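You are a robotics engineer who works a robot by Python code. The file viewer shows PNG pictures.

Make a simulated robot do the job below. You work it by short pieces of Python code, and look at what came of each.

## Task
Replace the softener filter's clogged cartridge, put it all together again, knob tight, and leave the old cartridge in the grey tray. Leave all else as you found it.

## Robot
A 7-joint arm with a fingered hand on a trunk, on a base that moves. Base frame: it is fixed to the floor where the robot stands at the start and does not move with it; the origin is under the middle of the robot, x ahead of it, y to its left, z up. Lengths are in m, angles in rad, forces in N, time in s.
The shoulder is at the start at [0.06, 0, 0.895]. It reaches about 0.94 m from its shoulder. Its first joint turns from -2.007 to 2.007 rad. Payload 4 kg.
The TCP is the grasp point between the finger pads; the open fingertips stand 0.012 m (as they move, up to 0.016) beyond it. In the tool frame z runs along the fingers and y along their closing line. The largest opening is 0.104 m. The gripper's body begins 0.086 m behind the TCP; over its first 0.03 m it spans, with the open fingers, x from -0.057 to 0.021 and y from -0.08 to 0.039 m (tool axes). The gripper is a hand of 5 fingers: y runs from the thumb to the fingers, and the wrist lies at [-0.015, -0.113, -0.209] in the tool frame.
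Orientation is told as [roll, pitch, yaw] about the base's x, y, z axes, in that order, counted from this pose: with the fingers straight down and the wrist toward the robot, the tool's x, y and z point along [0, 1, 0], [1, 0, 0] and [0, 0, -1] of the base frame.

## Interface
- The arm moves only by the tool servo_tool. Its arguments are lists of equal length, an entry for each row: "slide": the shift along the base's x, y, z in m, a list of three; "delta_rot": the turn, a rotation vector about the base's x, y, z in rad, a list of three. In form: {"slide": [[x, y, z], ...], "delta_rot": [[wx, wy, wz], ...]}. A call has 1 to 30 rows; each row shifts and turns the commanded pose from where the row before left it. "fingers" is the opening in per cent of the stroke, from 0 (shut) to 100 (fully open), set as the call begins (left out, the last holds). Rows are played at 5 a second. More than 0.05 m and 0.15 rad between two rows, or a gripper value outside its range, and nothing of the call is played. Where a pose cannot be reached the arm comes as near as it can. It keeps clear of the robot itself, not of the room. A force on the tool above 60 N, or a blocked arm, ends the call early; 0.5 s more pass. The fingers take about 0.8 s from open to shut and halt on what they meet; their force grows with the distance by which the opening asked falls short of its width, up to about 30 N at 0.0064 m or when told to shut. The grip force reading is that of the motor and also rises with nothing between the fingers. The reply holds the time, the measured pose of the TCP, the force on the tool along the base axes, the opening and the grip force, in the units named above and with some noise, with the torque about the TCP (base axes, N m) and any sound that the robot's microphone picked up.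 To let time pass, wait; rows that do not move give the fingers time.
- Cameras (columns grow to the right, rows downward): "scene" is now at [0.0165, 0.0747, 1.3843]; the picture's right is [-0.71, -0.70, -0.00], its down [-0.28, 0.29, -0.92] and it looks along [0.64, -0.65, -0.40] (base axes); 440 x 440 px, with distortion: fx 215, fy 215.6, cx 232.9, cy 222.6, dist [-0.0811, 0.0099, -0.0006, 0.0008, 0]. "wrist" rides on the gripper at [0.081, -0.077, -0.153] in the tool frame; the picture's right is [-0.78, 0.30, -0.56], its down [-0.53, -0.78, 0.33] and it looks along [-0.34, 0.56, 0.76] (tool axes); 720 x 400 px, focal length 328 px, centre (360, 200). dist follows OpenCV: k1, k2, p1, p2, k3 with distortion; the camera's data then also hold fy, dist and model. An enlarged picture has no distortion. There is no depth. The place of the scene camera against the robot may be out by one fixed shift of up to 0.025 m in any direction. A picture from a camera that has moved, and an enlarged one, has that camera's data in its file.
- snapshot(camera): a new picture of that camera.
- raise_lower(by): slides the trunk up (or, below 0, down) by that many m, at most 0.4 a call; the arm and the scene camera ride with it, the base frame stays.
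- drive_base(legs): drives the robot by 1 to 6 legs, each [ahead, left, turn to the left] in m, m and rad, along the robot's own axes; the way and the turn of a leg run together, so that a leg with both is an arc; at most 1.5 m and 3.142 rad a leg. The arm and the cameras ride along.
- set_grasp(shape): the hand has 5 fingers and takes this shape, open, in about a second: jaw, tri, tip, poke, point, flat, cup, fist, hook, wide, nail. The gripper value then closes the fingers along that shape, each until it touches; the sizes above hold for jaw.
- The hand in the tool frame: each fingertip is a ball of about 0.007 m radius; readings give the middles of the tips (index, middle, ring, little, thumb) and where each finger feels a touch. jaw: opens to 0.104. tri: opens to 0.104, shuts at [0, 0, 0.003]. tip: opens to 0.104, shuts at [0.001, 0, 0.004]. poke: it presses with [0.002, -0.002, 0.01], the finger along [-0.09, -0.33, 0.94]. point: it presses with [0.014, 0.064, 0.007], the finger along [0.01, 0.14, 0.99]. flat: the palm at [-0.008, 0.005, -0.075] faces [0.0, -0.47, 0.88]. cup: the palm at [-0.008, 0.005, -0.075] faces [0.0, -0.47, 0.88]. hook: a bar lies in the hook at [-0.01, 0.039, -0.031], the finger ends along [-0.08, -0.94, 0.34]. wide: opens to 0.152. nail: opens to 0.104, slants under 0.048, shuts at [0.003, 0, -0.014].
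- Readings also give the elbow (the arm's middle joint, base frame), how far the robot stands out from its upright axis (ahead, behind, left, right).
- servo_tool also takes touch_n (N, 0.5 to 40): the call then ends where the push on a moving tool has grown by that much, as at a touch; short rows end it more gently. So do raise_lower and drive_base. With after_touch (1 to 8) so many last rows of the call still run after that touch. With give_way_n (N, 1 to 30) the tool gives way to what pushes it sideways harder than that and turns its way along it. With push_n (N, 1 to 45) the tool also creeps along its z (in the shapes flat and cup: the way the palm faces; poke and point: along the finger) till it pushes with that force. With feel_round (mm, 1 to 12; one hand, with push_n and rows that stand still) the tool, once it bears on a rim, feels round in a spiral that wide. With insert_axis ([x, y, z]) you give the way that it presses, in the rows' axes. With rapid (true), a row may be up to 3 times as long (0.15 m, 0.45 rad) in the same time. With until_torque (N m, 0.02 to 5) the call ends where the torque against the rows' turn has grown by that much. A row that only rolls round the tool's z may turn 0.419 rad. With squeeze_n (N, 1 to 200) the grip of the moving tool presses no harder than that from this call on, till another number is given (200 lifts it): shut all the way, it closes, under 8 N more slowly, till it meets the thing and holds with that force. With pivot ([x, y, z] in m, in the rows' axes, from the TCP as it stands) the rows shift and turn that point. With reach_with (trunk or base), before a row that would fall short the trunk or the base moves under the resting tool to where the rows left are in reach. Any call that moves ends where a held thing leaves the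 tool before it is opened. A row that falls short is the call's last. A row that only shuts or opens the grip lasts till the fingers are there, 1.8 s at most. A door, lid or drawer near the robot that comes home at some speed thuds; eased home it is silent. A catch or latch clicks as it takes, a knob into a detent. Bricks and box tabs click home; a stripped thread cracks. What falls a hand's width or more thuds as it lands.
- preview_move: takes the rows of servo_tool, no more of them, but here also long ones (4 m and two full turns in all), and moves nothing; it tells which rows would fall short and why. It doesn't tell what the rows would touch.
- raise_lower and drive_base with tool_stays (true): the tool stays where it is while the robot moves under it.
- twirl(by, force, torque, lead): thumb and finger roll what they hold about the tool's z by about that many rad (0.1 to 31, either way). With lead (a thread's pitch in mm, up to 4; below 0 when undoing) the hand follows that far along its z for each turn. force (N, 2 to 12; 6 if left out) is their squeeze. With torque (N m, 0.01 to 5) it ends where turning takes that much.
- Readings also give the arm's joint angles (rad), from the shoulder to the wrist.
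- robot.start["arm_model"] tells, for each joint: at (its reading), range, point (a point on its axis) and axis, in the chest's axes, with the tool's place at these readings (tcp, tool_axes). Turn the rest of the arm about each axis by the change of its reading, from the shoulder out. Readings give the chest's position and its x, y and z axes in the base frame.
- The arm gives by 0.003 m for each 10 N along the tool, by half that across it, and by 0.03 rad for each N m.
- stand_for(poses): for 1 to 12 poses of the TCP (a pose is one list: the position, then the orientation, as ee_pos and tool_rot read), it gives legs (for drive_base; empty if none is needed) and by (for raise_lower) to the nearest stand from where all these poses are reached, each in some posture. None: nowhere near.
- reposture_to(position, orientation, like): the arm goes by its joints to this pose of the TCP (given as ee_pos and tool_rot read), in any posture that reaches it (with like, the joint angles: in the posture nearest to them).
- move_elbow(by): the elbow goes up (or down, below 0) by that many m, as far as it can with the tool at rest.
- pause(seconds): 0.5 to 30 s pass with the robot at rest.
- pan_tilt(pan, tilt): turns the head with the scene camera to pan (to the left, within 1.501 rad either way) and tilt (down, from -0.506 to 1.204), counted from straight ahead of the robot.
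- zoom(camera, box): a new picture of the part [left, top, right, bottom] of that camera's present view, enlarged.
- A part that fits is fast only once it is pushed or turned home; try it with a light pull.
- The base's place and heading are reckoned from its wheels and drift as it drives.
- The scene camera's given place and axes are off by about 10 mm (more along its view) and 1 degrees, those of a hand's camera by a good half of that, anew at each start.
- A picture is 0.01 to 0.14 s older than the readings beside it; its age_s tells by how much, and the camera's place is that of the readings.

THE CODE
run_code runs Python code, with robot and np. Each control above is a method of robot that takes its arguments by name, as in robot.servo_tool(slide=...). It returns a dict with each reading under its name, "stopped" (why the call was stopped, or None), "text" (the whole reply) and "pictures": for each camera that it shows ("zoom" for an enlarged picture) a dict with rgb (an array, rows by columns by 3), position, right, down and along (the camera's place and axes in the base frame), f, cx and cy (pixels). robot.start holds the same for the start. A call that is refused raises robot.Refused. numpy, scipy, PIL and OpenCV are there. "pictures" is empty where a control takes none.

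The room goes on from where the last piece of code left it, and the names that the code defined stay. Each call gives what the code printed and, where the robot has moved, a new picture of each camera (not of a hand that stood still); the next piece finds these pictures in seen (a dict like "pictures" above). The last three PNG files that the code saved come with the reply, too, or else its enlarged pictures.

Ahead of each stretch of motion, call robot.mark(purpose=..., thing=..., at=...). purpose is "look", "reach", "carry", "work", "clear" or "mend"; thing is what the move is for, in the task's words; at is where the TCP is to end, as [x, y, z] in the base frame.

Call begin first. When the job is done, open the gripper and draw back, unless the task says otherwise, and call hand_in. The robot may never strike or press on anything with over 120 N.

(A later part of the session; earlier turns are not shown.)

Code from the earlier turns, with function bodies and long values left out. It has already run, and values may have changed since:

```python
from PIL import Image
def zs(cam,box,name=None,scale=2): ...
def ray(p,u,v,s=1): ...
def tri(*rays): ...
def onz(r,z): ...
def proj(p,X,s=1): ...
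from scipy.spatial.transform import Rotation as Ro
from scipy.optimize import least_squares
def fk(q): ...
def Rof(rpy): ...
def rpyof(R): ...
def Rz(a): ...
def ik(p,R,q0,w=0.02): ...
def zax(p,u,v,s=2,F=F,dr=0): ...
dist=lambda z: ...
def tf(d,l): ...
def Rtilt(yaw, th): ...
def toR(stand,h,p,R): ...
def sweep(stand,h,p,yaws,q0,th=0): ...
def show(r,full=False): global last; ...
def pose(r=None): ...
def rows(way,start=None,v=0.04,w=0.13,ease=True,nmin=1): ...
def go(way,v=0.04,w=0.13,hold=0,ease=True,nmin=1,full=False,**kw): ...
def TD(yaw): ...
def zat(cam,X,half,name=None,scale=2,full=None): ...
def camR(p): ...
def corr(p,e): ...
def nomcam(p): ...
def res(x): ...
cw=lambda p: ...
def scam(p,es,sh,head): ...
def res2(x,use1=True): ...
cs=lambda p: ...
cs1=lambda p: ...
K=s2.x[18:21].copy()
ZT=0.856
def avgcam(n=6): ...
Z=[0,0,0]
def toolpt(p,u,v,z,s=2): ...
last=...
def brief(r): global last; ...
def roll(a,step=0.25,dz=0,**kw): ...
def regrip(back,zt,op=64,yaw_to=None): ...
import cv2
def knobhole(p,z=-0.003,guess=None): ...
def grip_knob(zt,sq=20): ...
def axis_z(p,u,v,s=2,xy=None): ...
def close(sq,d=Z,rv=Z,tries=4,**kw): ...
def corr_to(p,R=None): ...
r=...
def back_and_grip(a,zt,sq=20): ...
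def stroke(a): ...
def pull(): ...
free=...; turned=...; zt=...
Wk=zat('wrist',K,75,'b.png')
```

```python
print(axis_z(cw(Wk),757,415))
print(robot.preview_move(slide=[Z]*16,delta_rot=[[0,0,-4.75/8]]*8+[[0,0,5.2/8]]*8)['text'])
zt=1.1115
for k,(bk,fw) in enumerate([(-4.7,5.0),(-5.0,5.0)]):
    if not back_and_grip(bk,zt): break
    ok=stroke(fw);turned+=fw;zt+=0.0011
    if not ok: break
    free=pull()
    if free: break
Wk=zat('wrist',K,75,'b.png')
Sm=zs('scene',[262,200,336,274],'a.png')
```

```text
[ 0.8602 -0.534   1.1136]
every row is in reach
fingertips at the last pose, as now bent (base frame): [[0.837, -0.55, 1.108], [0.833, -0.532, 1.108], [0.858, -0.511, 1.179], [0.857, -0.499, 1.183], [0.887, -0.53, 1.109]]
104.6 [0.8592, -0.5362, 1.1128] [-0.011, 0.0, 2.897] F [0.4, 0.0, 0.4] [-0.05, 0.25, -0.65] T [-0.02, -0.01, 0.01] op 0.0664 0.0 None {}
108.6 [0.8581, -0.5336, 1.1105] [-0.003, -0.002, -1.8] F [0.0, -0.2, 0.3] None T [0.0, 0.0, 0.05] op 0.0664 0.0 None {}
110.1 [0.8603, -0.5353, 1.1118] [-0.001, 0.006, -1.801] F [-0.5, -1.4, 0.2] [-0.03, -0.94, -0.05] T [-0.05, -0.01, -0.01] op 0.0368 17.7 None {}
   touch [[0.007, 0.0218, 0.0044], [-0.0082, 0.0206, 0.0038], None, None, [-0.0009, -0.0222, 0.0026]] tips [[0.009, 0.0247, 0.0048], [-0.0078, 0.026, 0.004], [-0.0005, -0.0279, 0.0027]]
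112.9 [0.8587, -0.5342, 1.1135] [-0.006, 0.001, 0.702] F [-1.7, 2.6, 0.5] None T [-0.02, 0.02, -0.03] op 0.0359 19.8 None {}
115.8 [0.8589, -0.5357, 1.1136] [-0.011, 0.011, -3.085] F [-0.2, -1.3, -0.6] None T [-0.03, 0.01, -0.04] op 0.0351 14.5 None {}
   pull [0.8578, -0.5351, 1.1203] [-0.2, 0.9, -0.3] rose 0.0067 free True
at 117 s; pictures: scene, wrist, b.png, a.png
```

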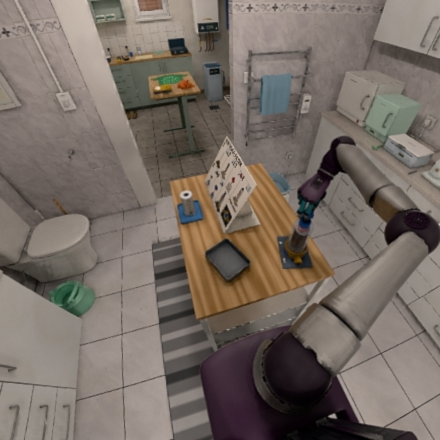

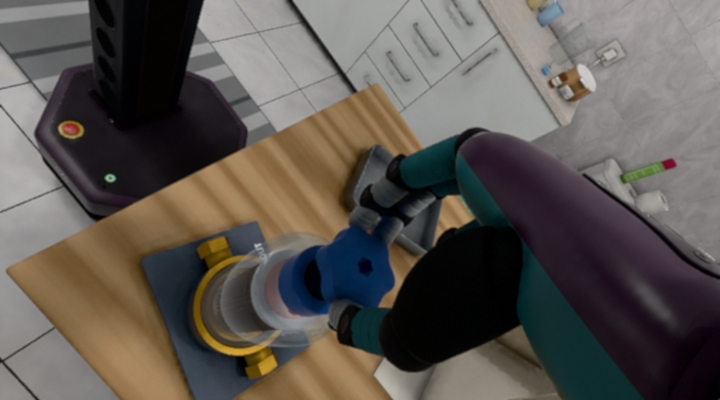

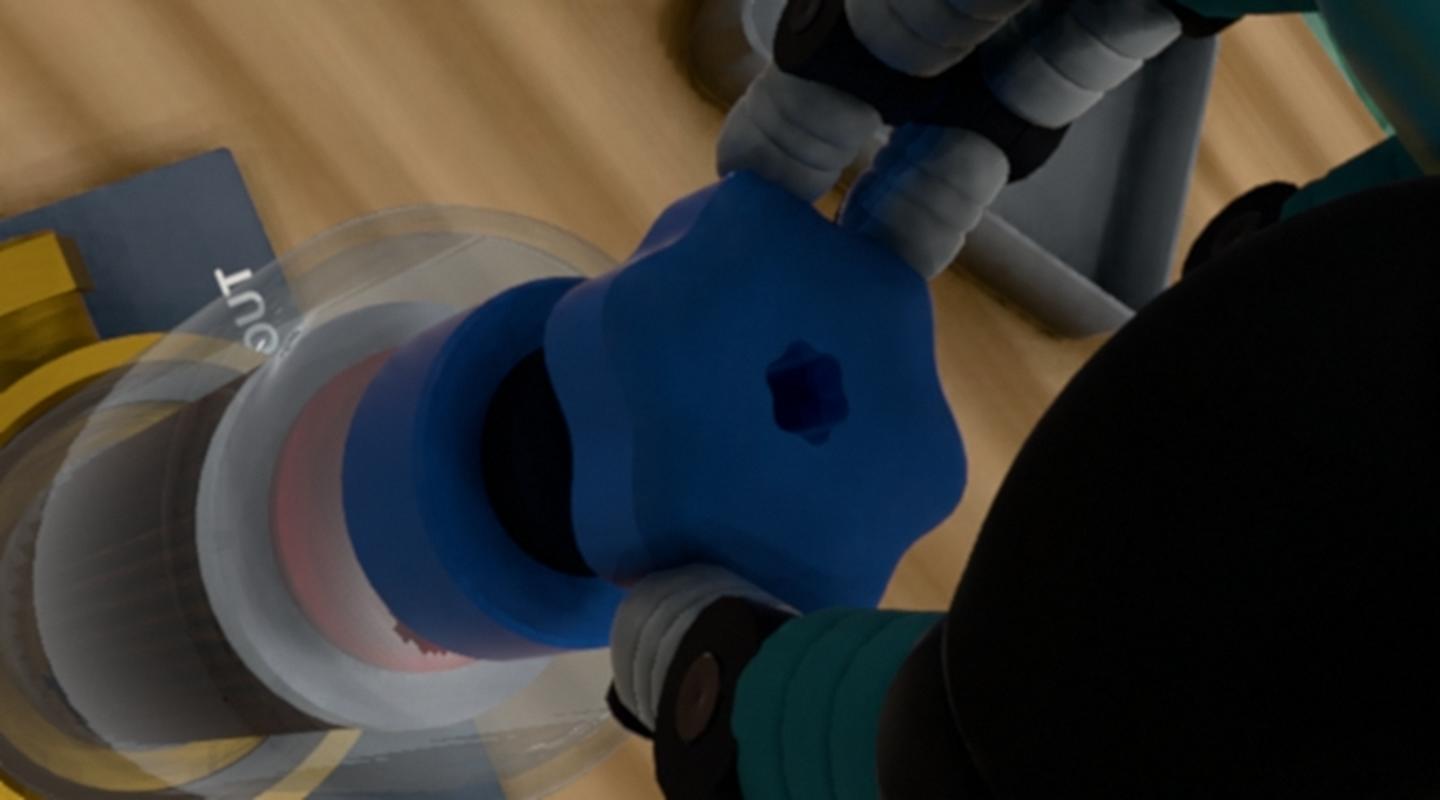

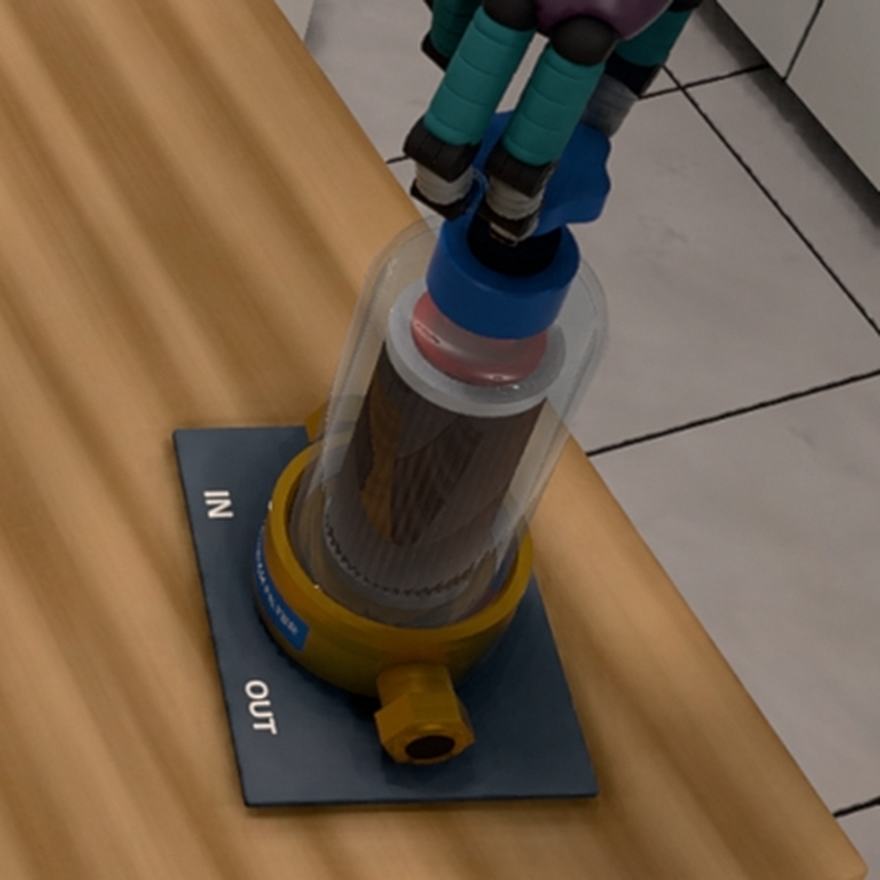

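```python
wf=cw(robot.snapshot(camera='wrist')['pictures']['wrist'])
print('corners',onz(ray(wf,377,84),ZT),onz(ray(wf,7,270),ZT),'tray',onz(ray(wf,375,145),0.889),onz(ray(wf,425,253),0.889))
print('knob in hand',toolpt(Wk,807,393,-0.0035), axis_z(cw(Wk),807,393))
Wknob0=Wk
SP=dict(knob=np.array([0.712,-0.462]),washer=np.array([0.695,-0.558]),cap=np.array([0.61,-0.538]),bowl=np.array([0.945,-0.37]))
def prev(way):
    P,R=pose();sl=[];dr=[]
    for p,Rn in way:
        Rn=R if Rn is None else Rn
        sl.append((np.array(p)-P).tolist());dr.append(Ro.from_matrix(Rn@R.T).as_rotvec().tolist());P,R=np.array(p),Rn
    print(robot.preview_move(slide=sl,delta_rot=dr)['text'].split('fingertips')[0])
prev([([K[0],K[1],1.15],None),([*SP['knob'],1.12],TD(1.3)),([*SP['knob'],0.87],None),([*SP['washer'],0.9],None),([*SP['washer'],0.86],None),([*SP['cap'],0.87],None),([K[0],K[1],1.3],None),([*SP['bowl'],1.3],None),([*SP['bowl'],1.02],None)])
```

```text
corners [ 0.355  -0.5156  0.856 ] [ 0.9199 -0.7206  0.856 ] tray [ 0.5321 -0.4737  0.889 ] [ 0.6507 -0.3115  0.889 ]
knob in hand [-0.0003 -0.0028 -0.0035] [ 0.8596 -0.5341  1.1241]
every row is in reach
at 117 s; pictures: scene, wrist
```

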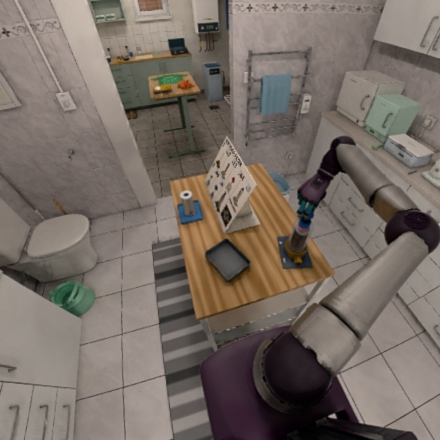

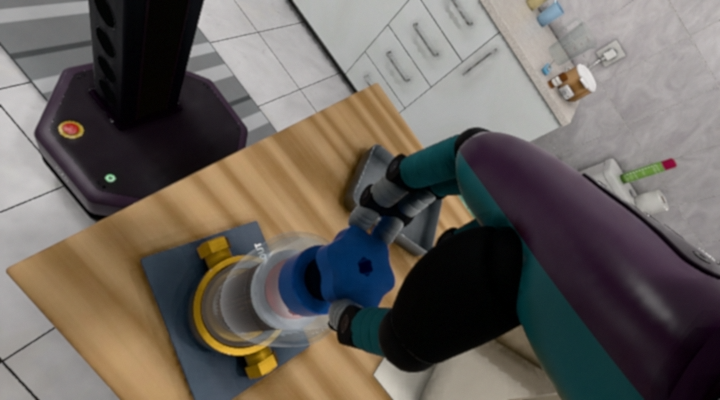

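```python
from scipy.spatial.transform import Slerp
def blend(way,rad=0.04,start=None):
    """round the corners of a list of (p,R)"""
    p0,R0=start if start is not None else pose()
    Ps=[np.array(p0)];Rs=[R0]
    for p,R in way: Ps.append(np.array(p,float));Rs.append(R if R is not None else Rs[-1])
    def mix(a,b,t): return (a[0]+(b[0]-a[0])*t, Ro.from_rotvec(t*Ro.from_matrix(b[1]@a[1].T).as_rotvec()).as_matrix()@a[1])
    out=[]
    for i in range(1,len(Ps)-1):
        A,B,C=(Ps[i-1],Rs[i-1]),(Ps[i],Rs[i]),(Ps[i+1],Rs[i+1])
        rr=rad[i-1] if np.ndim(rad) else rad
        a=mix(B,A,min(0.5,rr/max(np.linalg.norm(A[0]-B[0]),1e-6)));c=mix(B,C,min(0.5,rr/max(np.linalg.norm(C[0]-B[0]),1e-6)))
        for t in np.linspace(0,1,7): out.append(mix(mix(a,B,t),mix(B,c,t),t))
    out.append((Ps[-1],Rs[-1]))
    return out
def down(dist,touch=2.0,step=0.003,**kw):
    n=int(np.ceil(dist/step))
    r=robot.servo_tool(slide=[[0,0,-dist/n]]*n,delta_rot=[Z]*n,touch_n=touch,**kw)
    globals()['last']=r
    print('down',r['clock'],r['ee_pos'],r['tool_rot'],r['wrist_force'],r['torque'],r['opening'],(r['stopped'] or '')[:60],{k:r[k] for k in r if k not in robot.start and k not in ('mean force','touch',"joints allow a turn about the tool's z of") and not k.startswith('stopped')})
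    return r
robot.mark(purpose='carry',thing='knob: park it on the table',at=[*SP['knob'],0.877])
P,R=pose()
go(blend([([P[0],P[1],1.165],None),([*SP['knob'],1.15],TD(1.45)),([*SP['knob'],0.895],TD(1.3))],rad=[0.02,0.06]),w=0.145)
Wk=zat('wrist',pose()[0],75,'b.png')
print(last['fingertips'],last.get('touch'))
```

```text
{'clock': 121.8, 'ee_pos': [0.7114, -0.4639, 0.8947], 'tool_rot': [0.004, 0.004, 1.301], 'wrist_force': [-0.1, 0.0, -0.8], 'torque': [0.0, 0.01, 0.04], 'opening': 0.0355, 'grip_force': 13.6} STOP: None
    touch : [[0.008, 0.0199, 0.0036], [-0.0071, 0.0213, 0.0047], None, None, [-0.0014, -0.0242, 0.0032]]
    joints allow a turn about the tool's z of : [6.283, -3.316]
[[0.0082, 0.0245, 0.0047], [-0.0091, 0.0257, 0.0056], [-0.0262, -0.0044, -0.0665], [-0.038, -0.0059, -0.0711], [-0.0009, -0.0282, 0.0027]] [[0.008, 0.0199, 0.0036], [-0.0071, 0.0213, 0.0047], None, None, [-0.0014, -0.0242, 0.0032]]
at 122 s; pictures: scene, wrist, b.png
```

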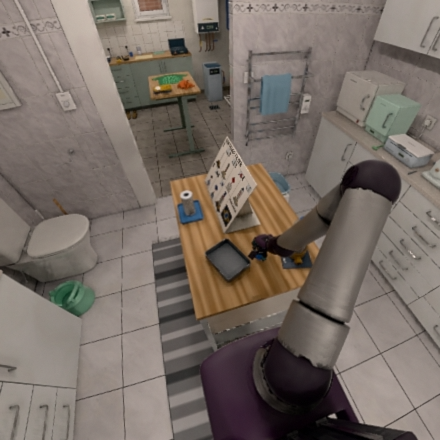

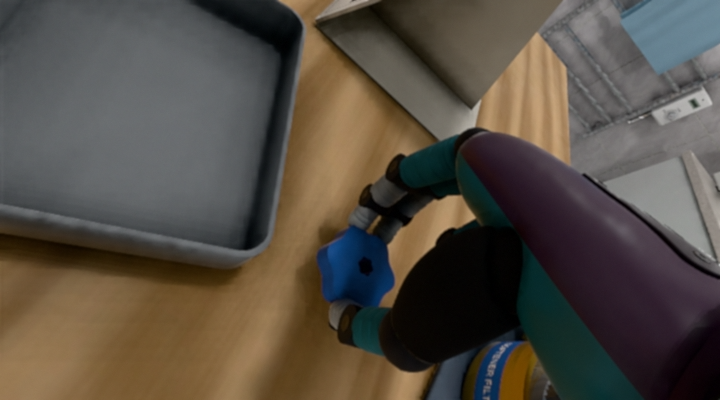

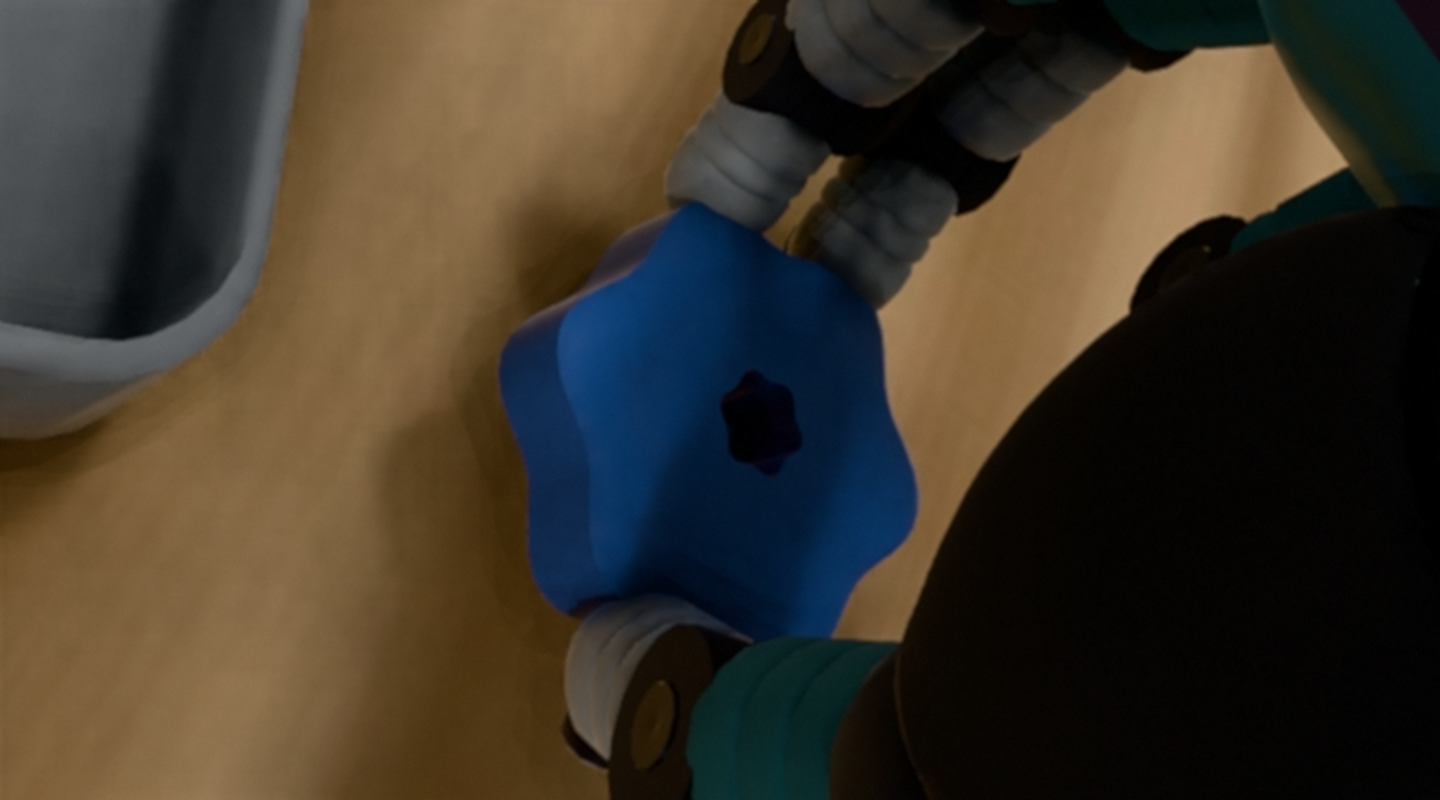

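```python
r=down(0.026,touch=2.0)
PARK={}
if r['stopped']:
    PARK['knob']=pose()
    r=brief(robot.servo_tool(slide=[Z,Z,Z],delta_rot=[Z]*3,fingers=56))
Wknob1=zat('wrist',pose()[0],75,'b.png')
Sm=zs('scene',[262,200,336,274],'a.png')
```

```text
down 123.7 [0.7128, -0.463, 0.8822] [0.002, 0.004, 1.299] [0.8, 0.6, 0.9] [0.02, -0.01, 0.01] 0.036 stopped in row 7: the force on the tool changed by as much a {}
125.2 [0.7126, -0.463, 0.8823] [0.002, 0.004, 1.301] F [0.3, -0.4, 0.1] [0.02, -0.04, 0.03] T [0.01, 0.0, -0.01] op 0.0585 0.1 None {}
at 125 s; pictures: scene, wrist, b.png, a.png
```

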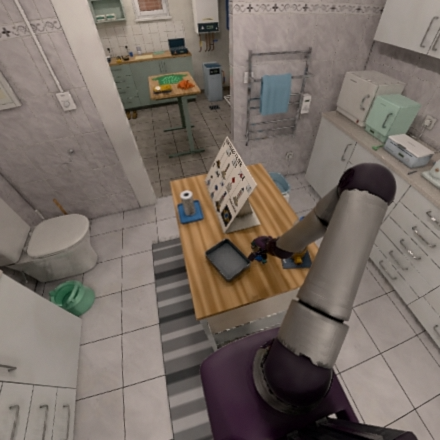

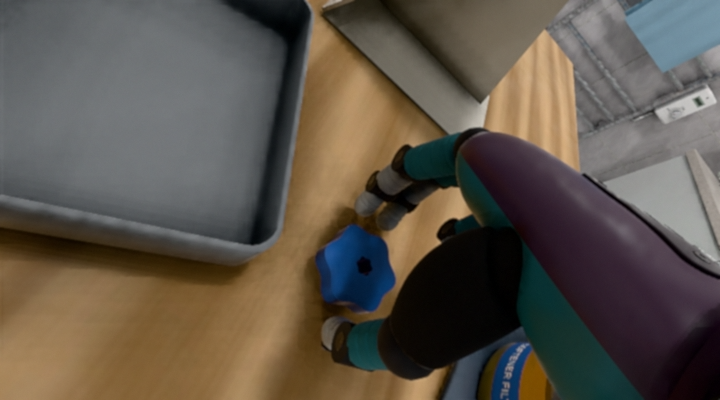

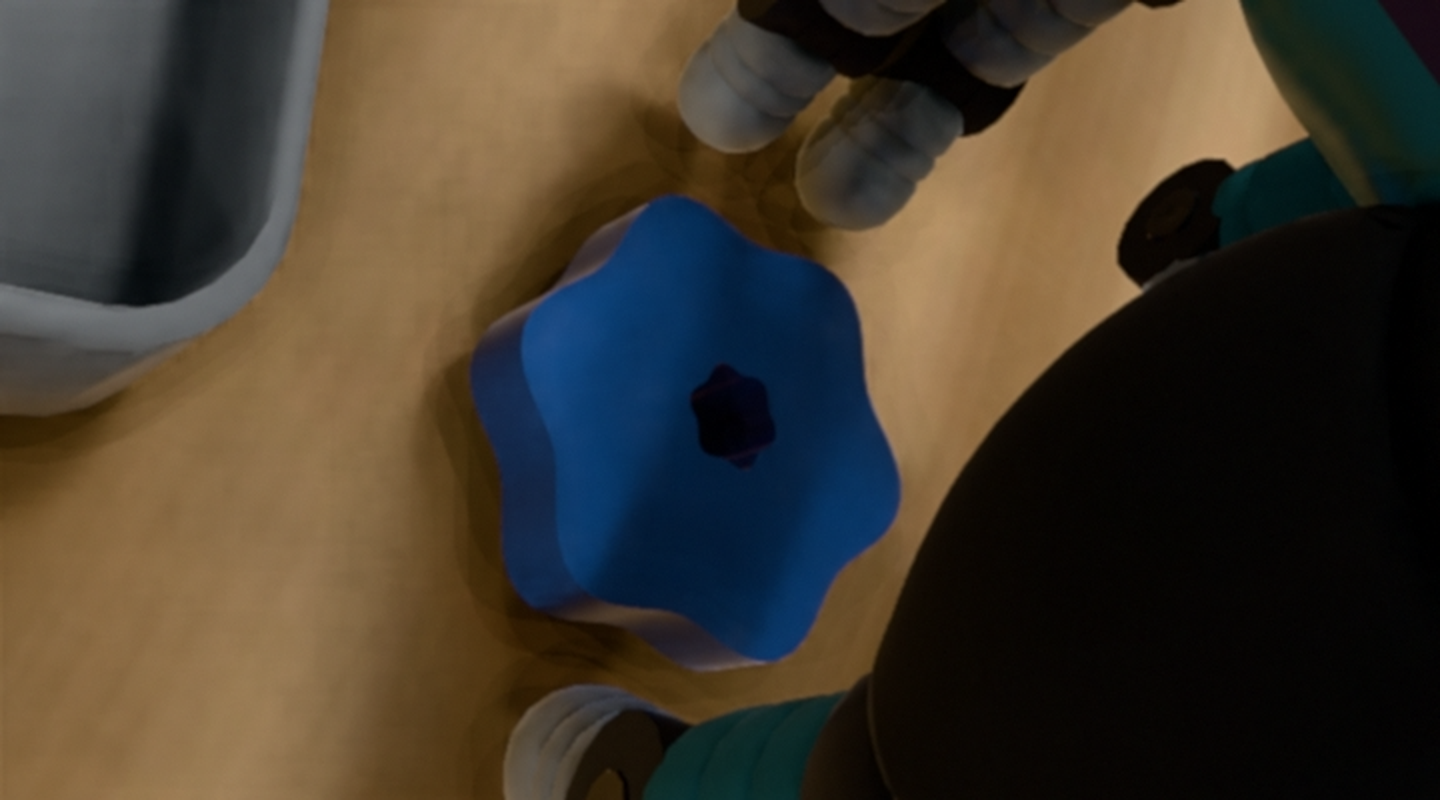

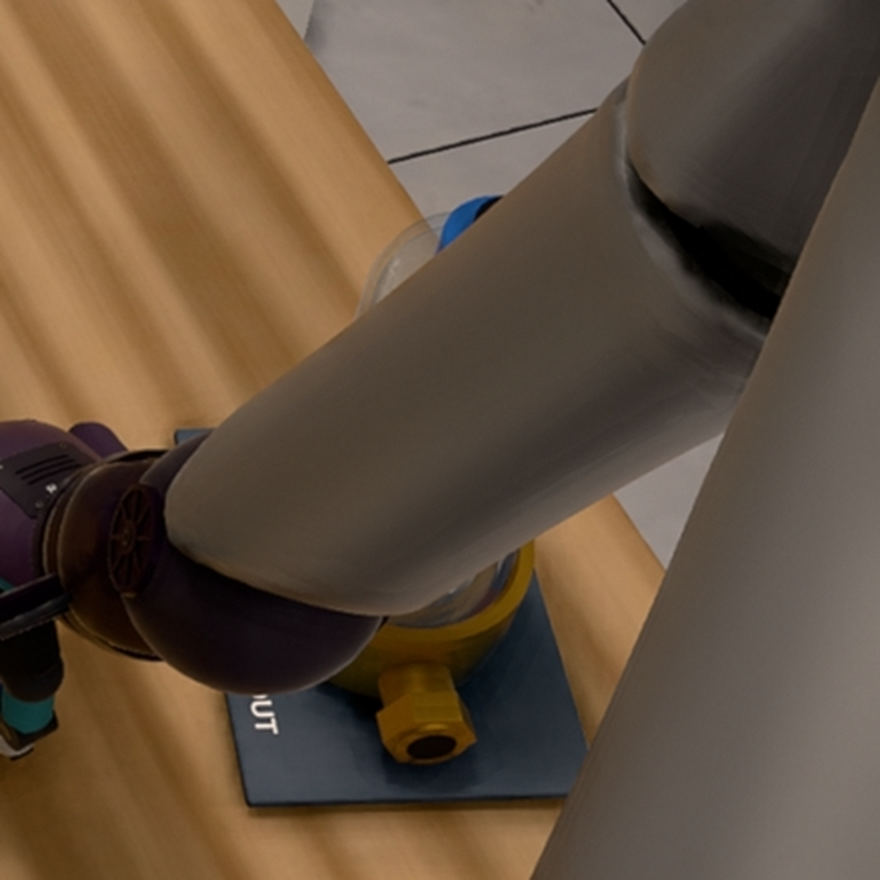

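```python
robot.mark(purpose='reach',thing='black washer',at=[K[0],K[1],1.087])
P,R=pose()
go(blend([([P[0],P[1],1.16],None),([K[0],K[1],1.16],TD(1.9)),([K[0],K[1],1.125],TD(2.0))],rad=[0.06,0.02]),fingers=48,hold=1)
Ww0=zat('wrist',[K[0],K[1],1.085],45,'b.png')
Sw0=zs('scene',[272,190,346,264],'a.png')
```

```text
{'clock': 128.6, 'ee_pos': [0.8583, -0.5346, 1.1266], 'tool_rot': [0.005, -0.007, 1.997], 'wrist_force': [0.0, 0.8, -0.1], 'torque': [0.02, 0.0, -0.02], 'opening': 0.0507, 'grip_force': 0.0} STOP: None
    joints allow a turn about the tool's z of : [4.712, -1.92]
at 129 s; pictures: scene, wrist, b.png, a.png
```

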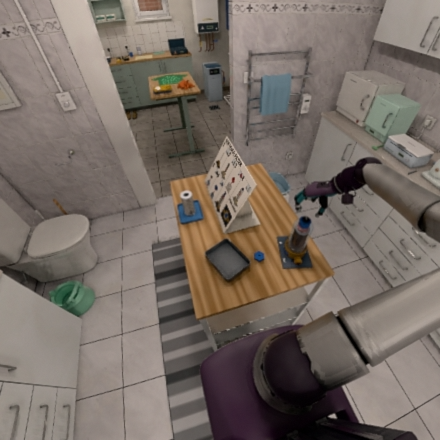

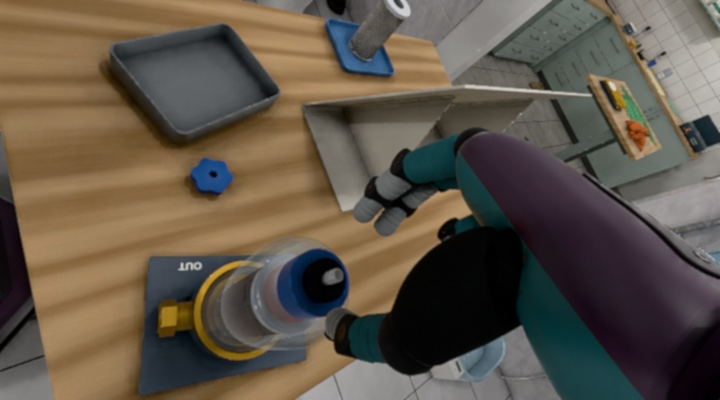

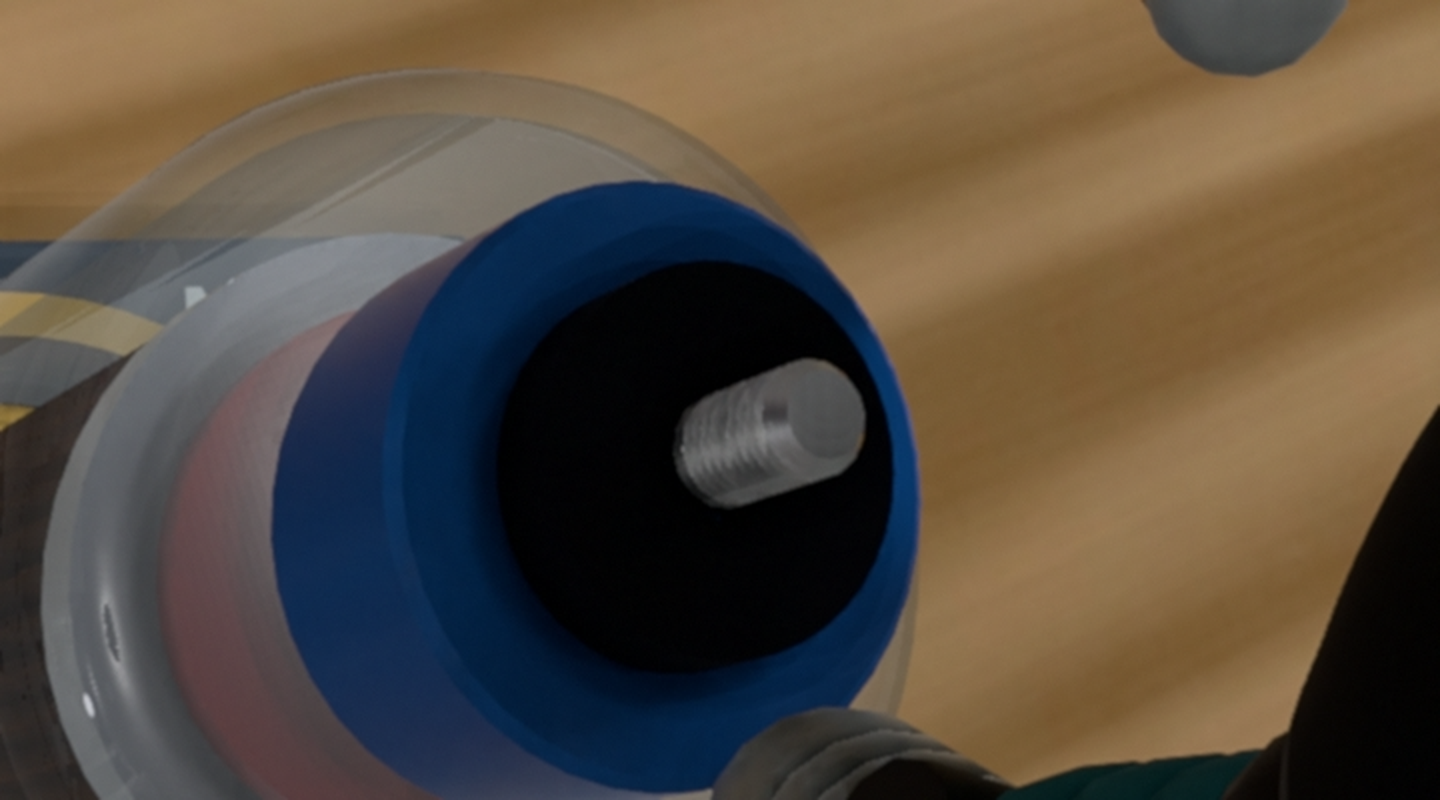

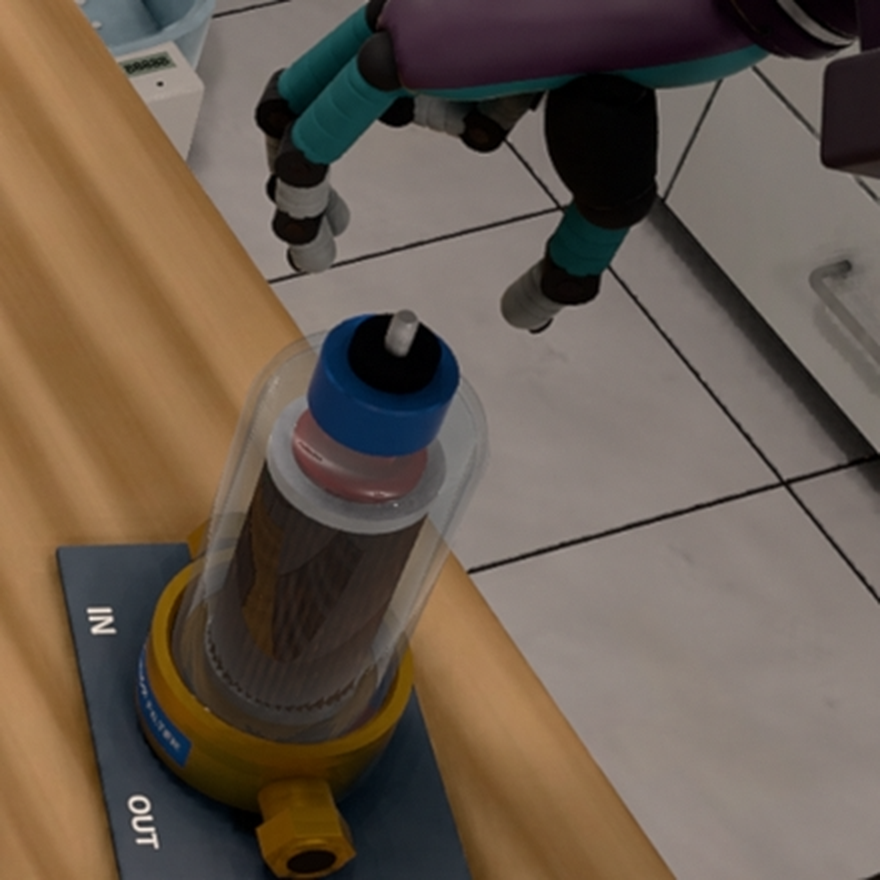

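```python
def circfit(p,pts,xy=None,z=None,r=None,z0=1.08,r0=0.02,xy0=None,s=2):
    rs=[ray(p,u,v,s) for u,v in pts]
    def un(x):
        x=list(x);c=np.array(xy) if xy is not None else np.array([x.pop(0),x.pop(0)])
        zz=z if z is not None else x.pop(0);rr=r if r is not None else x.pop(0);return c,zz,rr
    def f(x):
        c,zz,rr=un(x);return [np.linalg.norm(onz(q,zz)[:2]-c)-rr for q in rs]
    x0=([] if xy is not None else list(xy0 if xy0 is not None else np.mean([onz(q,z if z is not None else z0)[:2] for q in rs],axis=0)))+([] if z is not None else [z0])+([] if r is not None else [r0])
    so=least_squares(f,x0,x_scale=0.01);c,zz,rr=un(so.x);return c,round(zz,4),round(rr,4),round(np.abs(so.fun).max(),5)
c=cw(Ww0)
print('rod top',axis_z(c,826,409))
print('washer top',circfit(c,[(720,261),(800,290),(860,360),(893,470),(870,570),(820,630)],xy=K[:2]))
print('washer bot',circfit(c,[(497,470),(520,580),(600,655),(660,673),(520,370),(570,315)],xy=K[:2]))
print('collar top',circfit(c,[(385,480),(410,590),(480,705),(410,350),(640,181),(760,215),(870,330),(918,490),(900,630)],xy=K[:2]))
print('collar top free xy',circfit(c,[(385,480),(410,590),(480,705),(410,350),(640,181),(760,215),(870,330),(918,490),(900,630)],z=1.0745))
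print('collar bot',circfit(c,[(272,520),(295,640),(360,745),(290,410),(350,315)],xy=K[:2]))
print('scene rod top',axis_z(cs(Sw0),407,318))
def overlay(p,circles,name,cam=None,scale=2,gain=1.0):
    im=np.clip(p['rgb'].astype(float)*gain,0,255).astype(np.uint8);im=cv2.resize(im,None,fx=scale,fy=scale,interpolation=cv2.INTER_CUBIC)
    c=cam
    for C in circles:
        x,r=np.array(C[0]),C[1];col=C[2] if len(C)>2 else (0,255,0);R=C[3] if len(C)>3 else np.eye(3)
        pts=np.array([proj(c,x+R@np.array([r*np.cos(a),r*np.sin(a),0]),scale) for a in np.linspace(0,2*np.pi,73)])
        for q in pts[::2]: cv2.circle(im,(int(q[0]),int(q[1])),1,col,-1)
    Image.fromarray(im).save(name)
Image.fromarray(np.clip((Ww0['rgb']/255.)**0.45*255,0,255).astype(np.uint8)).resize((1440,800)).save('a.png')
```

```text
rod top [ 0.8603 -0.535   1.0995]
washer top (array([ 0.8592, -0.5345]), np.float64(1.0822), np.float64(0.0155), np.float64(0.00224))
washer bot (array([ 0.8592, -0.5345]), np.float64(1.0766), np.float64(0.0142), np.float64(0.00197))
collar top (array([ 0.8592, -0.5345]), np.float64(1.076), np.float64(0.022), np.float64(0.00206))
collar top free xy (array([ 0.8613, -0.5345]), 1.0745, np.float64(0.0223), np.float64(0.00041))
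collar bot (array([ 0.8592, -0.5345]), np.float64(1.0495), np.float64(0.0206), np.float64(0.00141))
scene rod top [ 0.8591 -0.5344  1.099 ]
at 129 s; pictures: a.png
```

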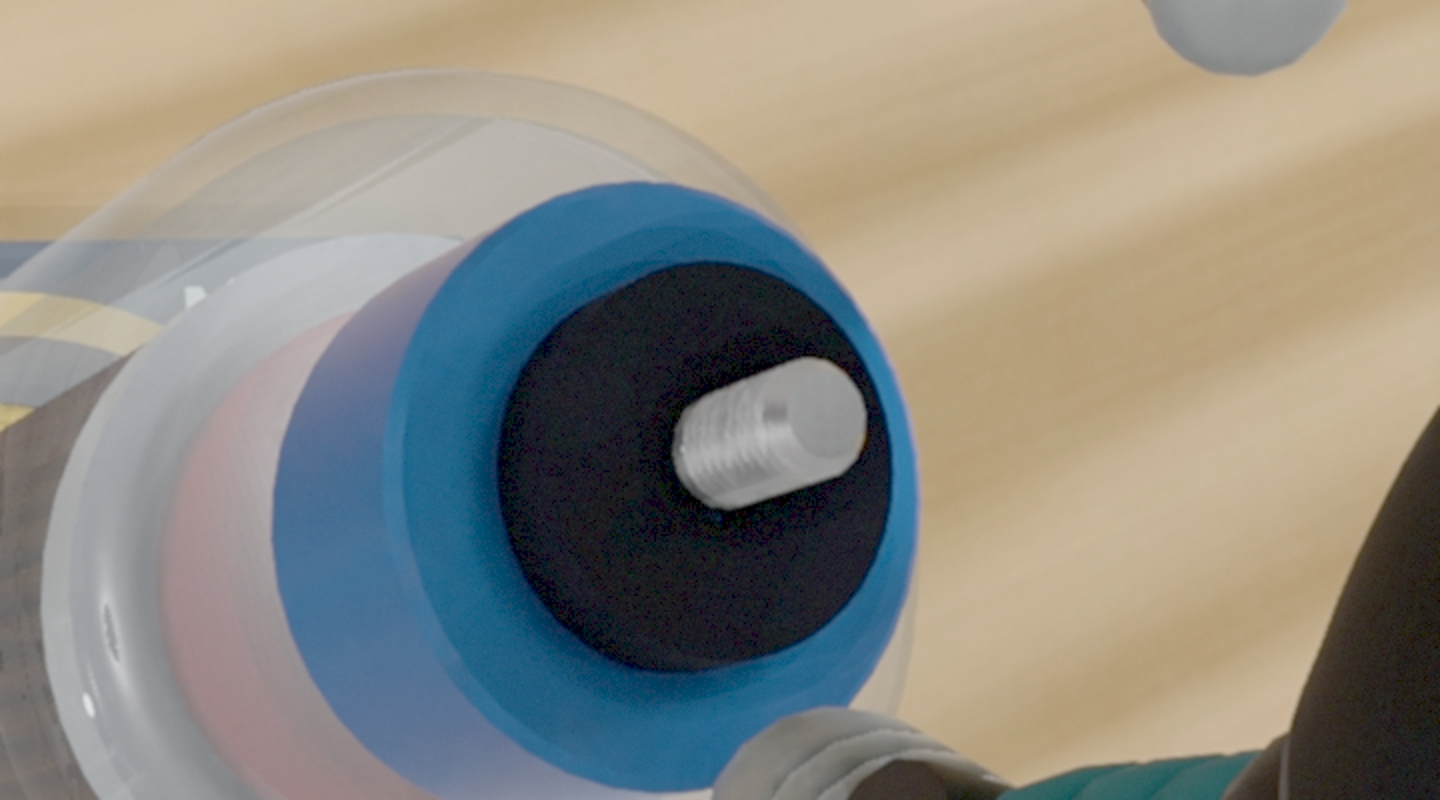

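```python
KC=np.array([0.8596,-0.5346])
go([([*KC,1.097],TD(2.0))],v=0.012,fingers=34,hold=1)
d,rv=corr_to([*KC,1.097]);print(d,rv)
Ww1=zat('wrist',[K[0],K[1],1.085],45,'b.png')
print(last['fingertips'])
Sw0=zs('scene',[272,190,346,264],'a.png')
```

```text
{'clock': 129.9, 'ee_pos': [0.8607, -0.5339, 1.0967], 'tool_rot': [-0.006, -0.002, 1.998], 'wrist_force': [0.6, -0.9, -0.6], 'torque': [-0.03, 0.01, -0.03], 'opening': 0.0352, 'grip_force': 0.0} STOP: None
    joints allow a turn about the tool's z of : [4.712, -2.094]
[-0.0011 -0.0007  0.0003] [-0.0043  0.0046  0.    ]
[[0.009, 0.0244, 0.0035], [-0.0094, 0.0243, 0.0042], [-0.0253, -0.0076, -0.0548], [-0.0352, -0.0079, -0.0623], [0.0004, -0.025, 0.0029]]
at 130 s; pictures: scene, wrist, b.png, a.png
```

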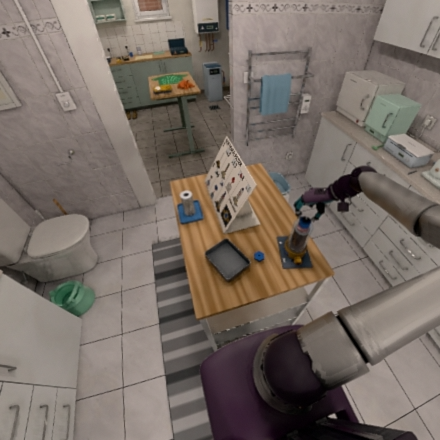

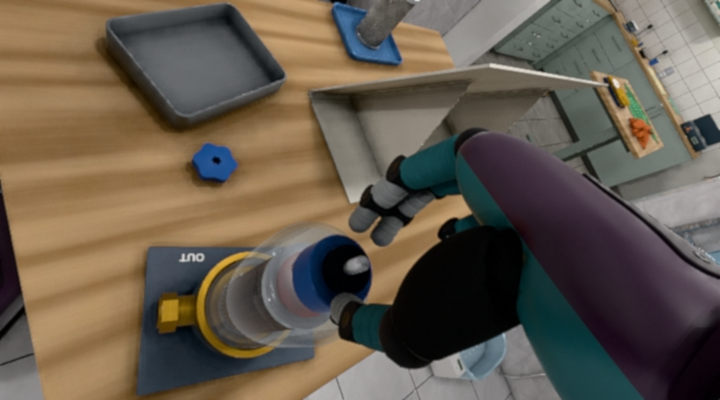

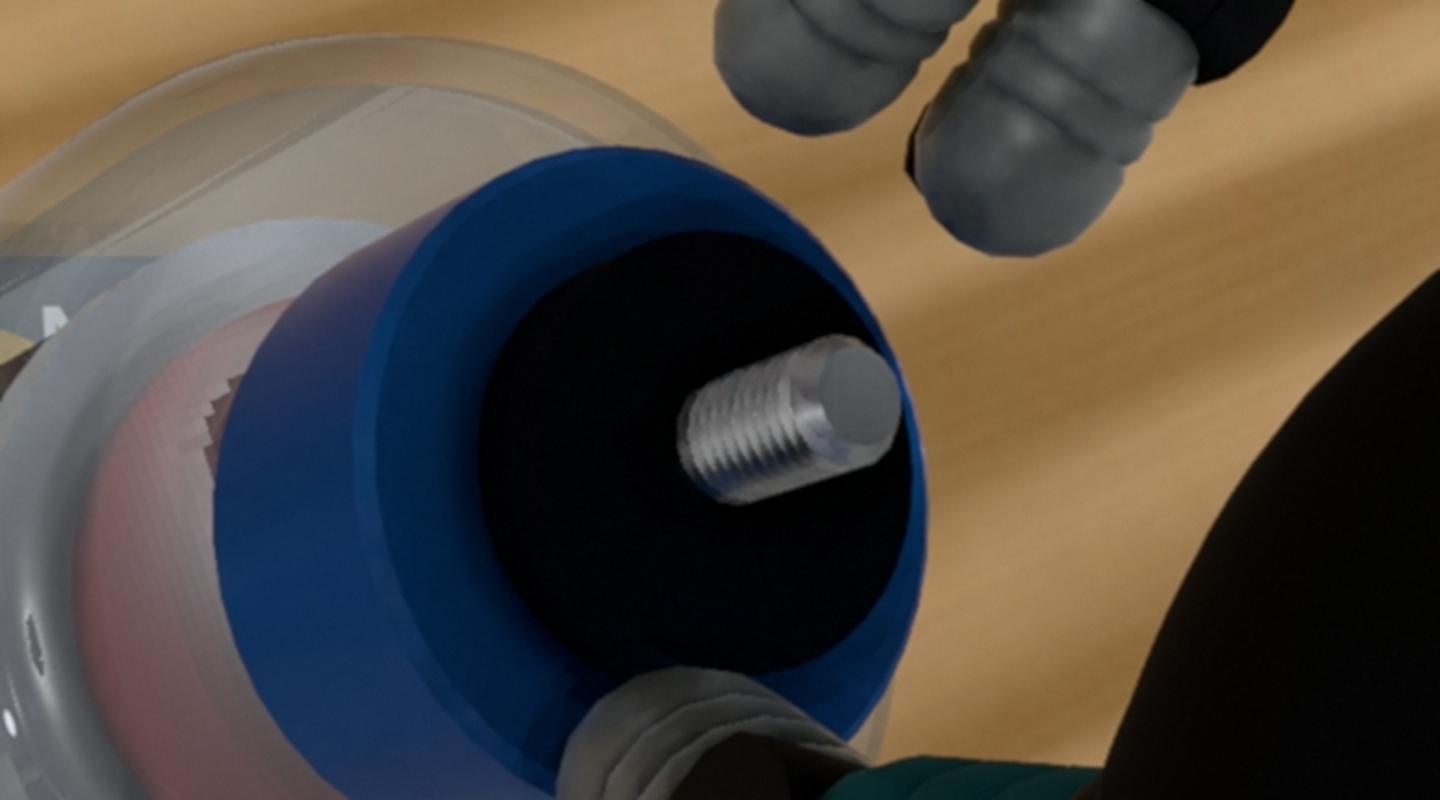

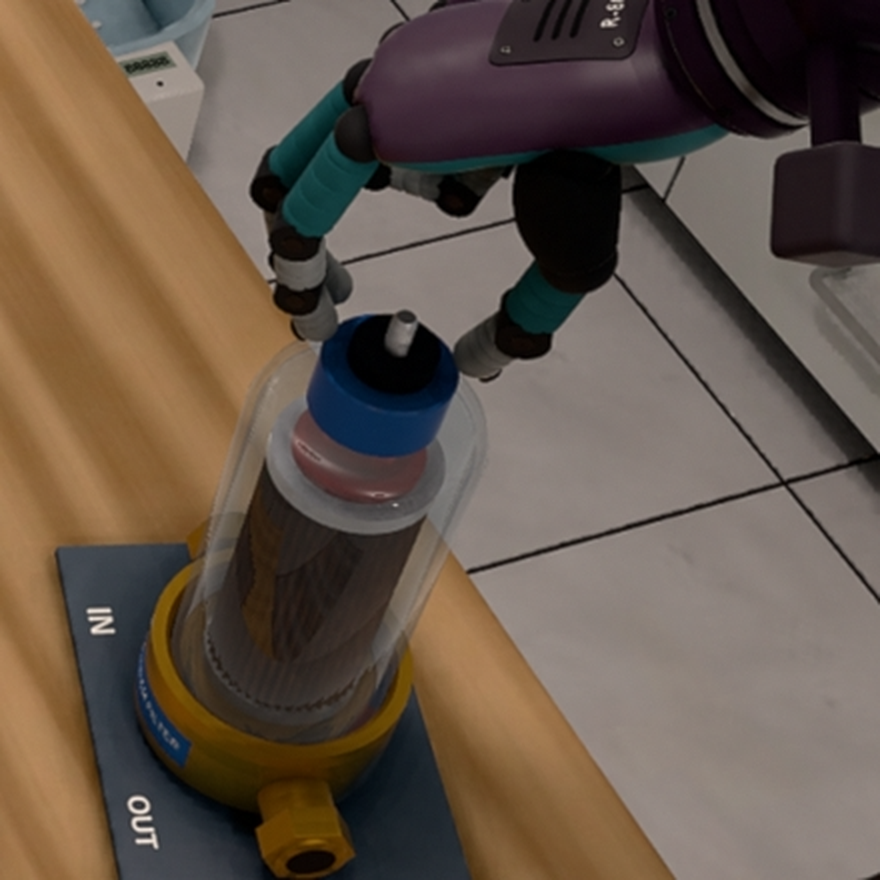

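```python
print('rod',axis_z(cw(Ww1),862,396),toolpt(Ww1,862,396,1.0967-1.099))
r=down(0.014,touch=2.0,step=0.002)
print(r.get('touch'))
if r['stopped']:
    close(6)
Ww2=zat('wrist',[K[0],K[1],1.085],45,'b.png')
Sw2=zs('scene',[272,190,346,264],'a.png')
```

```text
rod [ 0.8604 -0.535   1.0999] [ 0.     -0.0001 -0.0023]
down 131.9 [0.8601, -0.5339, 1.0869] [-0.006, 0.0, 1.998] [-0.1, 0.0, 1.1] [0.0, -0.05, -0.01] 0.0344 stopped in row 7: the force on the tool changed by as much a {}
[None, None, None, None, [-0.0002, -0.0221, 0.0095]]
133.5 [0.8604, -0.5334, 1.0873] [-0.006, -0.004, 1.998] F [-0.4, 2.3, 3.9] [-0.32, 1.01, 3.17] T [0.04, 0.01, 0.01] op 0.0276 6.1 None {}
   touch [[0.0072, 0.0171, 0.0105], [-0.0044, 0.0182, 0.0111], None, None, [-0.0002, -0.0221, 0.0097]] tips [[0.0088, 0.0187, 0.0042], [-0.0081, 0.0211, 0.0043], [-0.0002, -0.0217, 0.0016]]
at 134 s; pictures: scene, wrist, b.png, a.png
```

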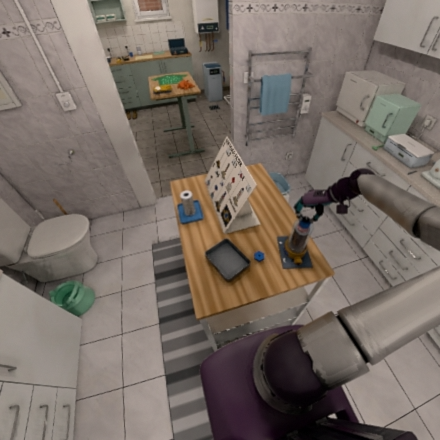

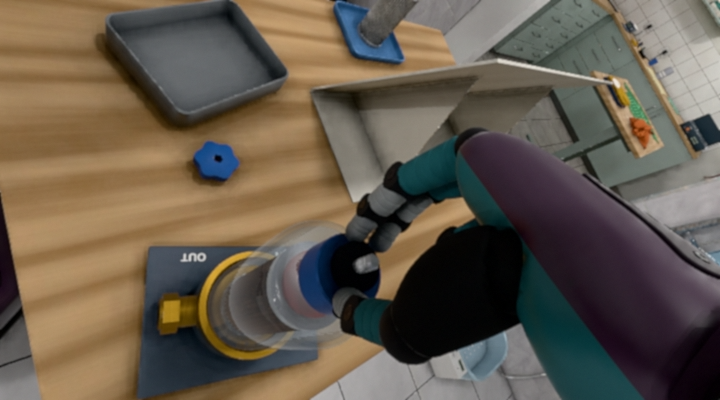

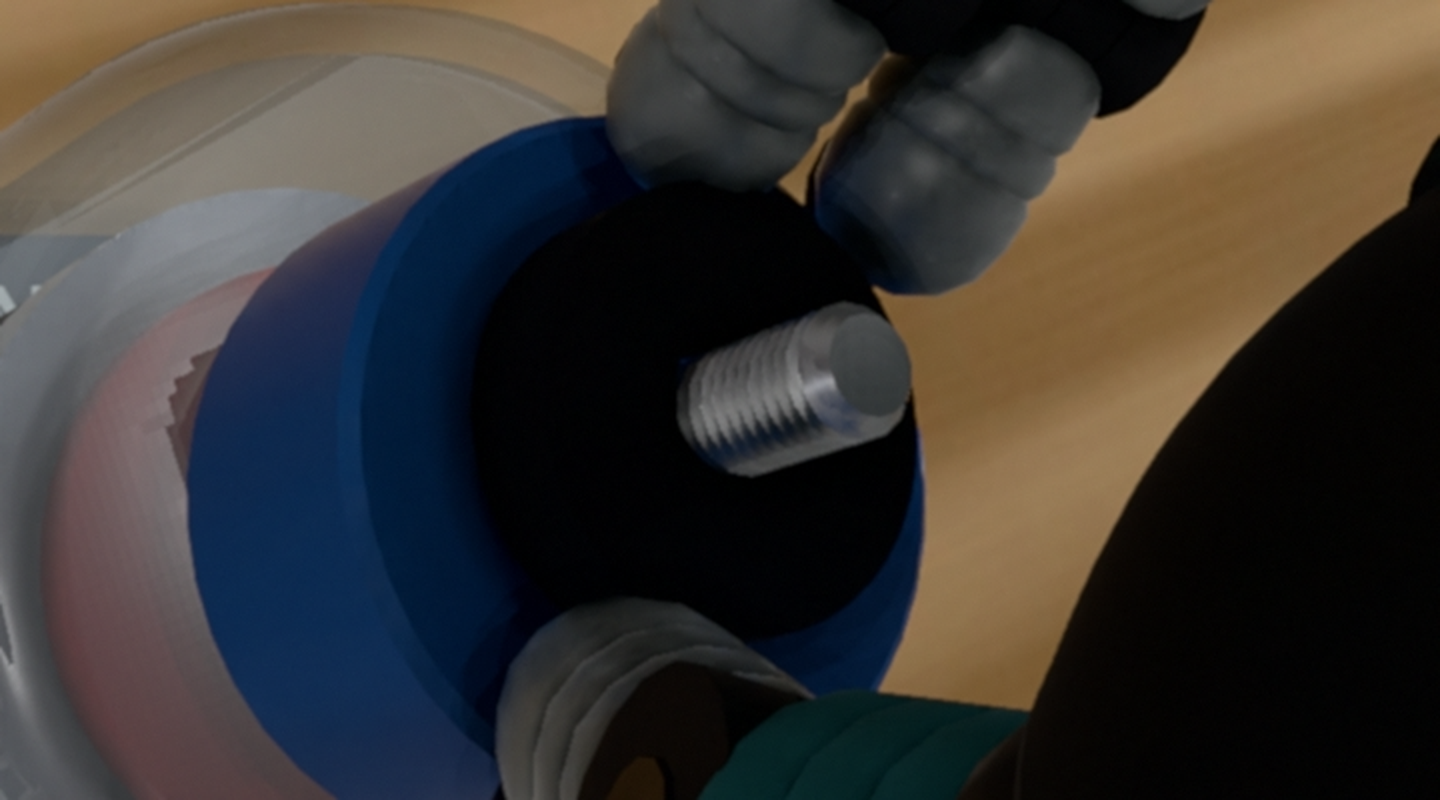

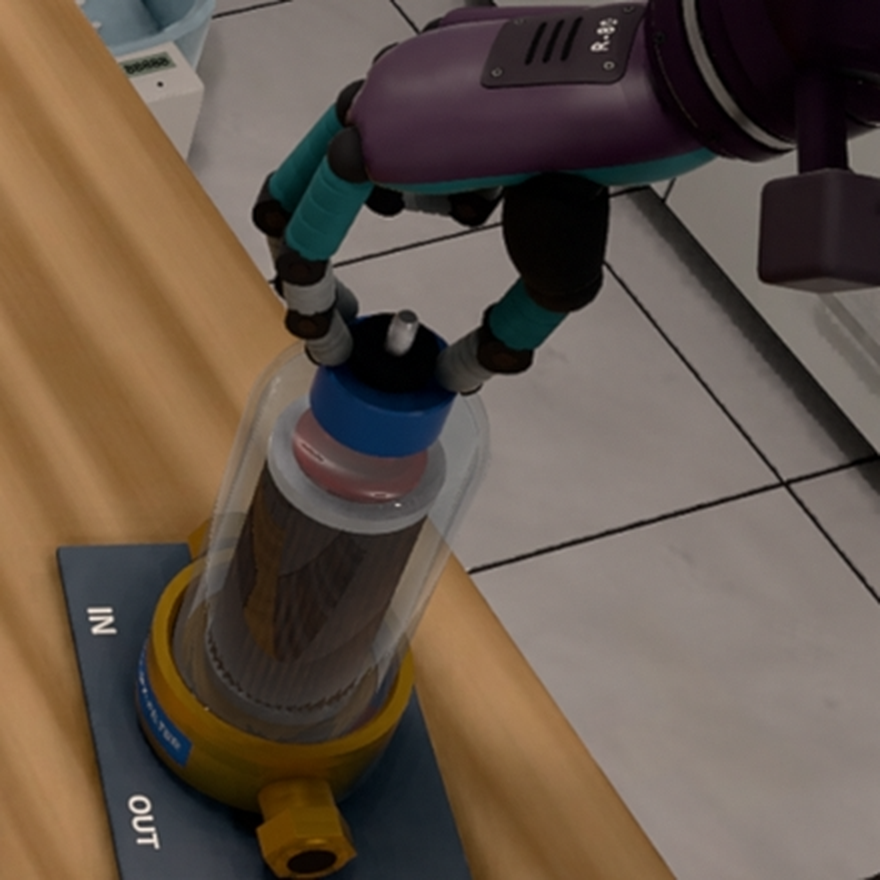

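```python
r=brief(robot.servo_tool(slide=[[0,0,0.001],[0,0,0.001],Z,[0,0,0.002],[0,0,0.003],Z],delta_rot=[Z]*6))
print(r.get('touch'),r['fingertips'])
Ww3=zat('wrist',[K[0],K[1],1.085],45,'b.png')
Sw3=zs('scene',[272,190,346,264],'a.png')
```

```text
135.3 [0.8608, -0.5345, 1.0926] [-0.006, -0.002, 1.998] F [0.4, 0.6, -0.5] None T [-0.02, 0.0, -0.03] op 0.023 5.8 None {}
[[0.0067, 0.0112, 0.0043], [-0.0056, 0.0119, 0.0033], None, None, [0.0009, -0.0147, 0.003]] [[0.0098, 0.0167, 0.0043], [-0.0085, 0.0175, 0.0032], [-0.0248, -0.0049, -0.0658], [-0.0371, -0.0052, -0.0708], [0.0, -0.0199, 0.0035]]
at 135 s; pictures: scene, wrist, b.png, a.png
```

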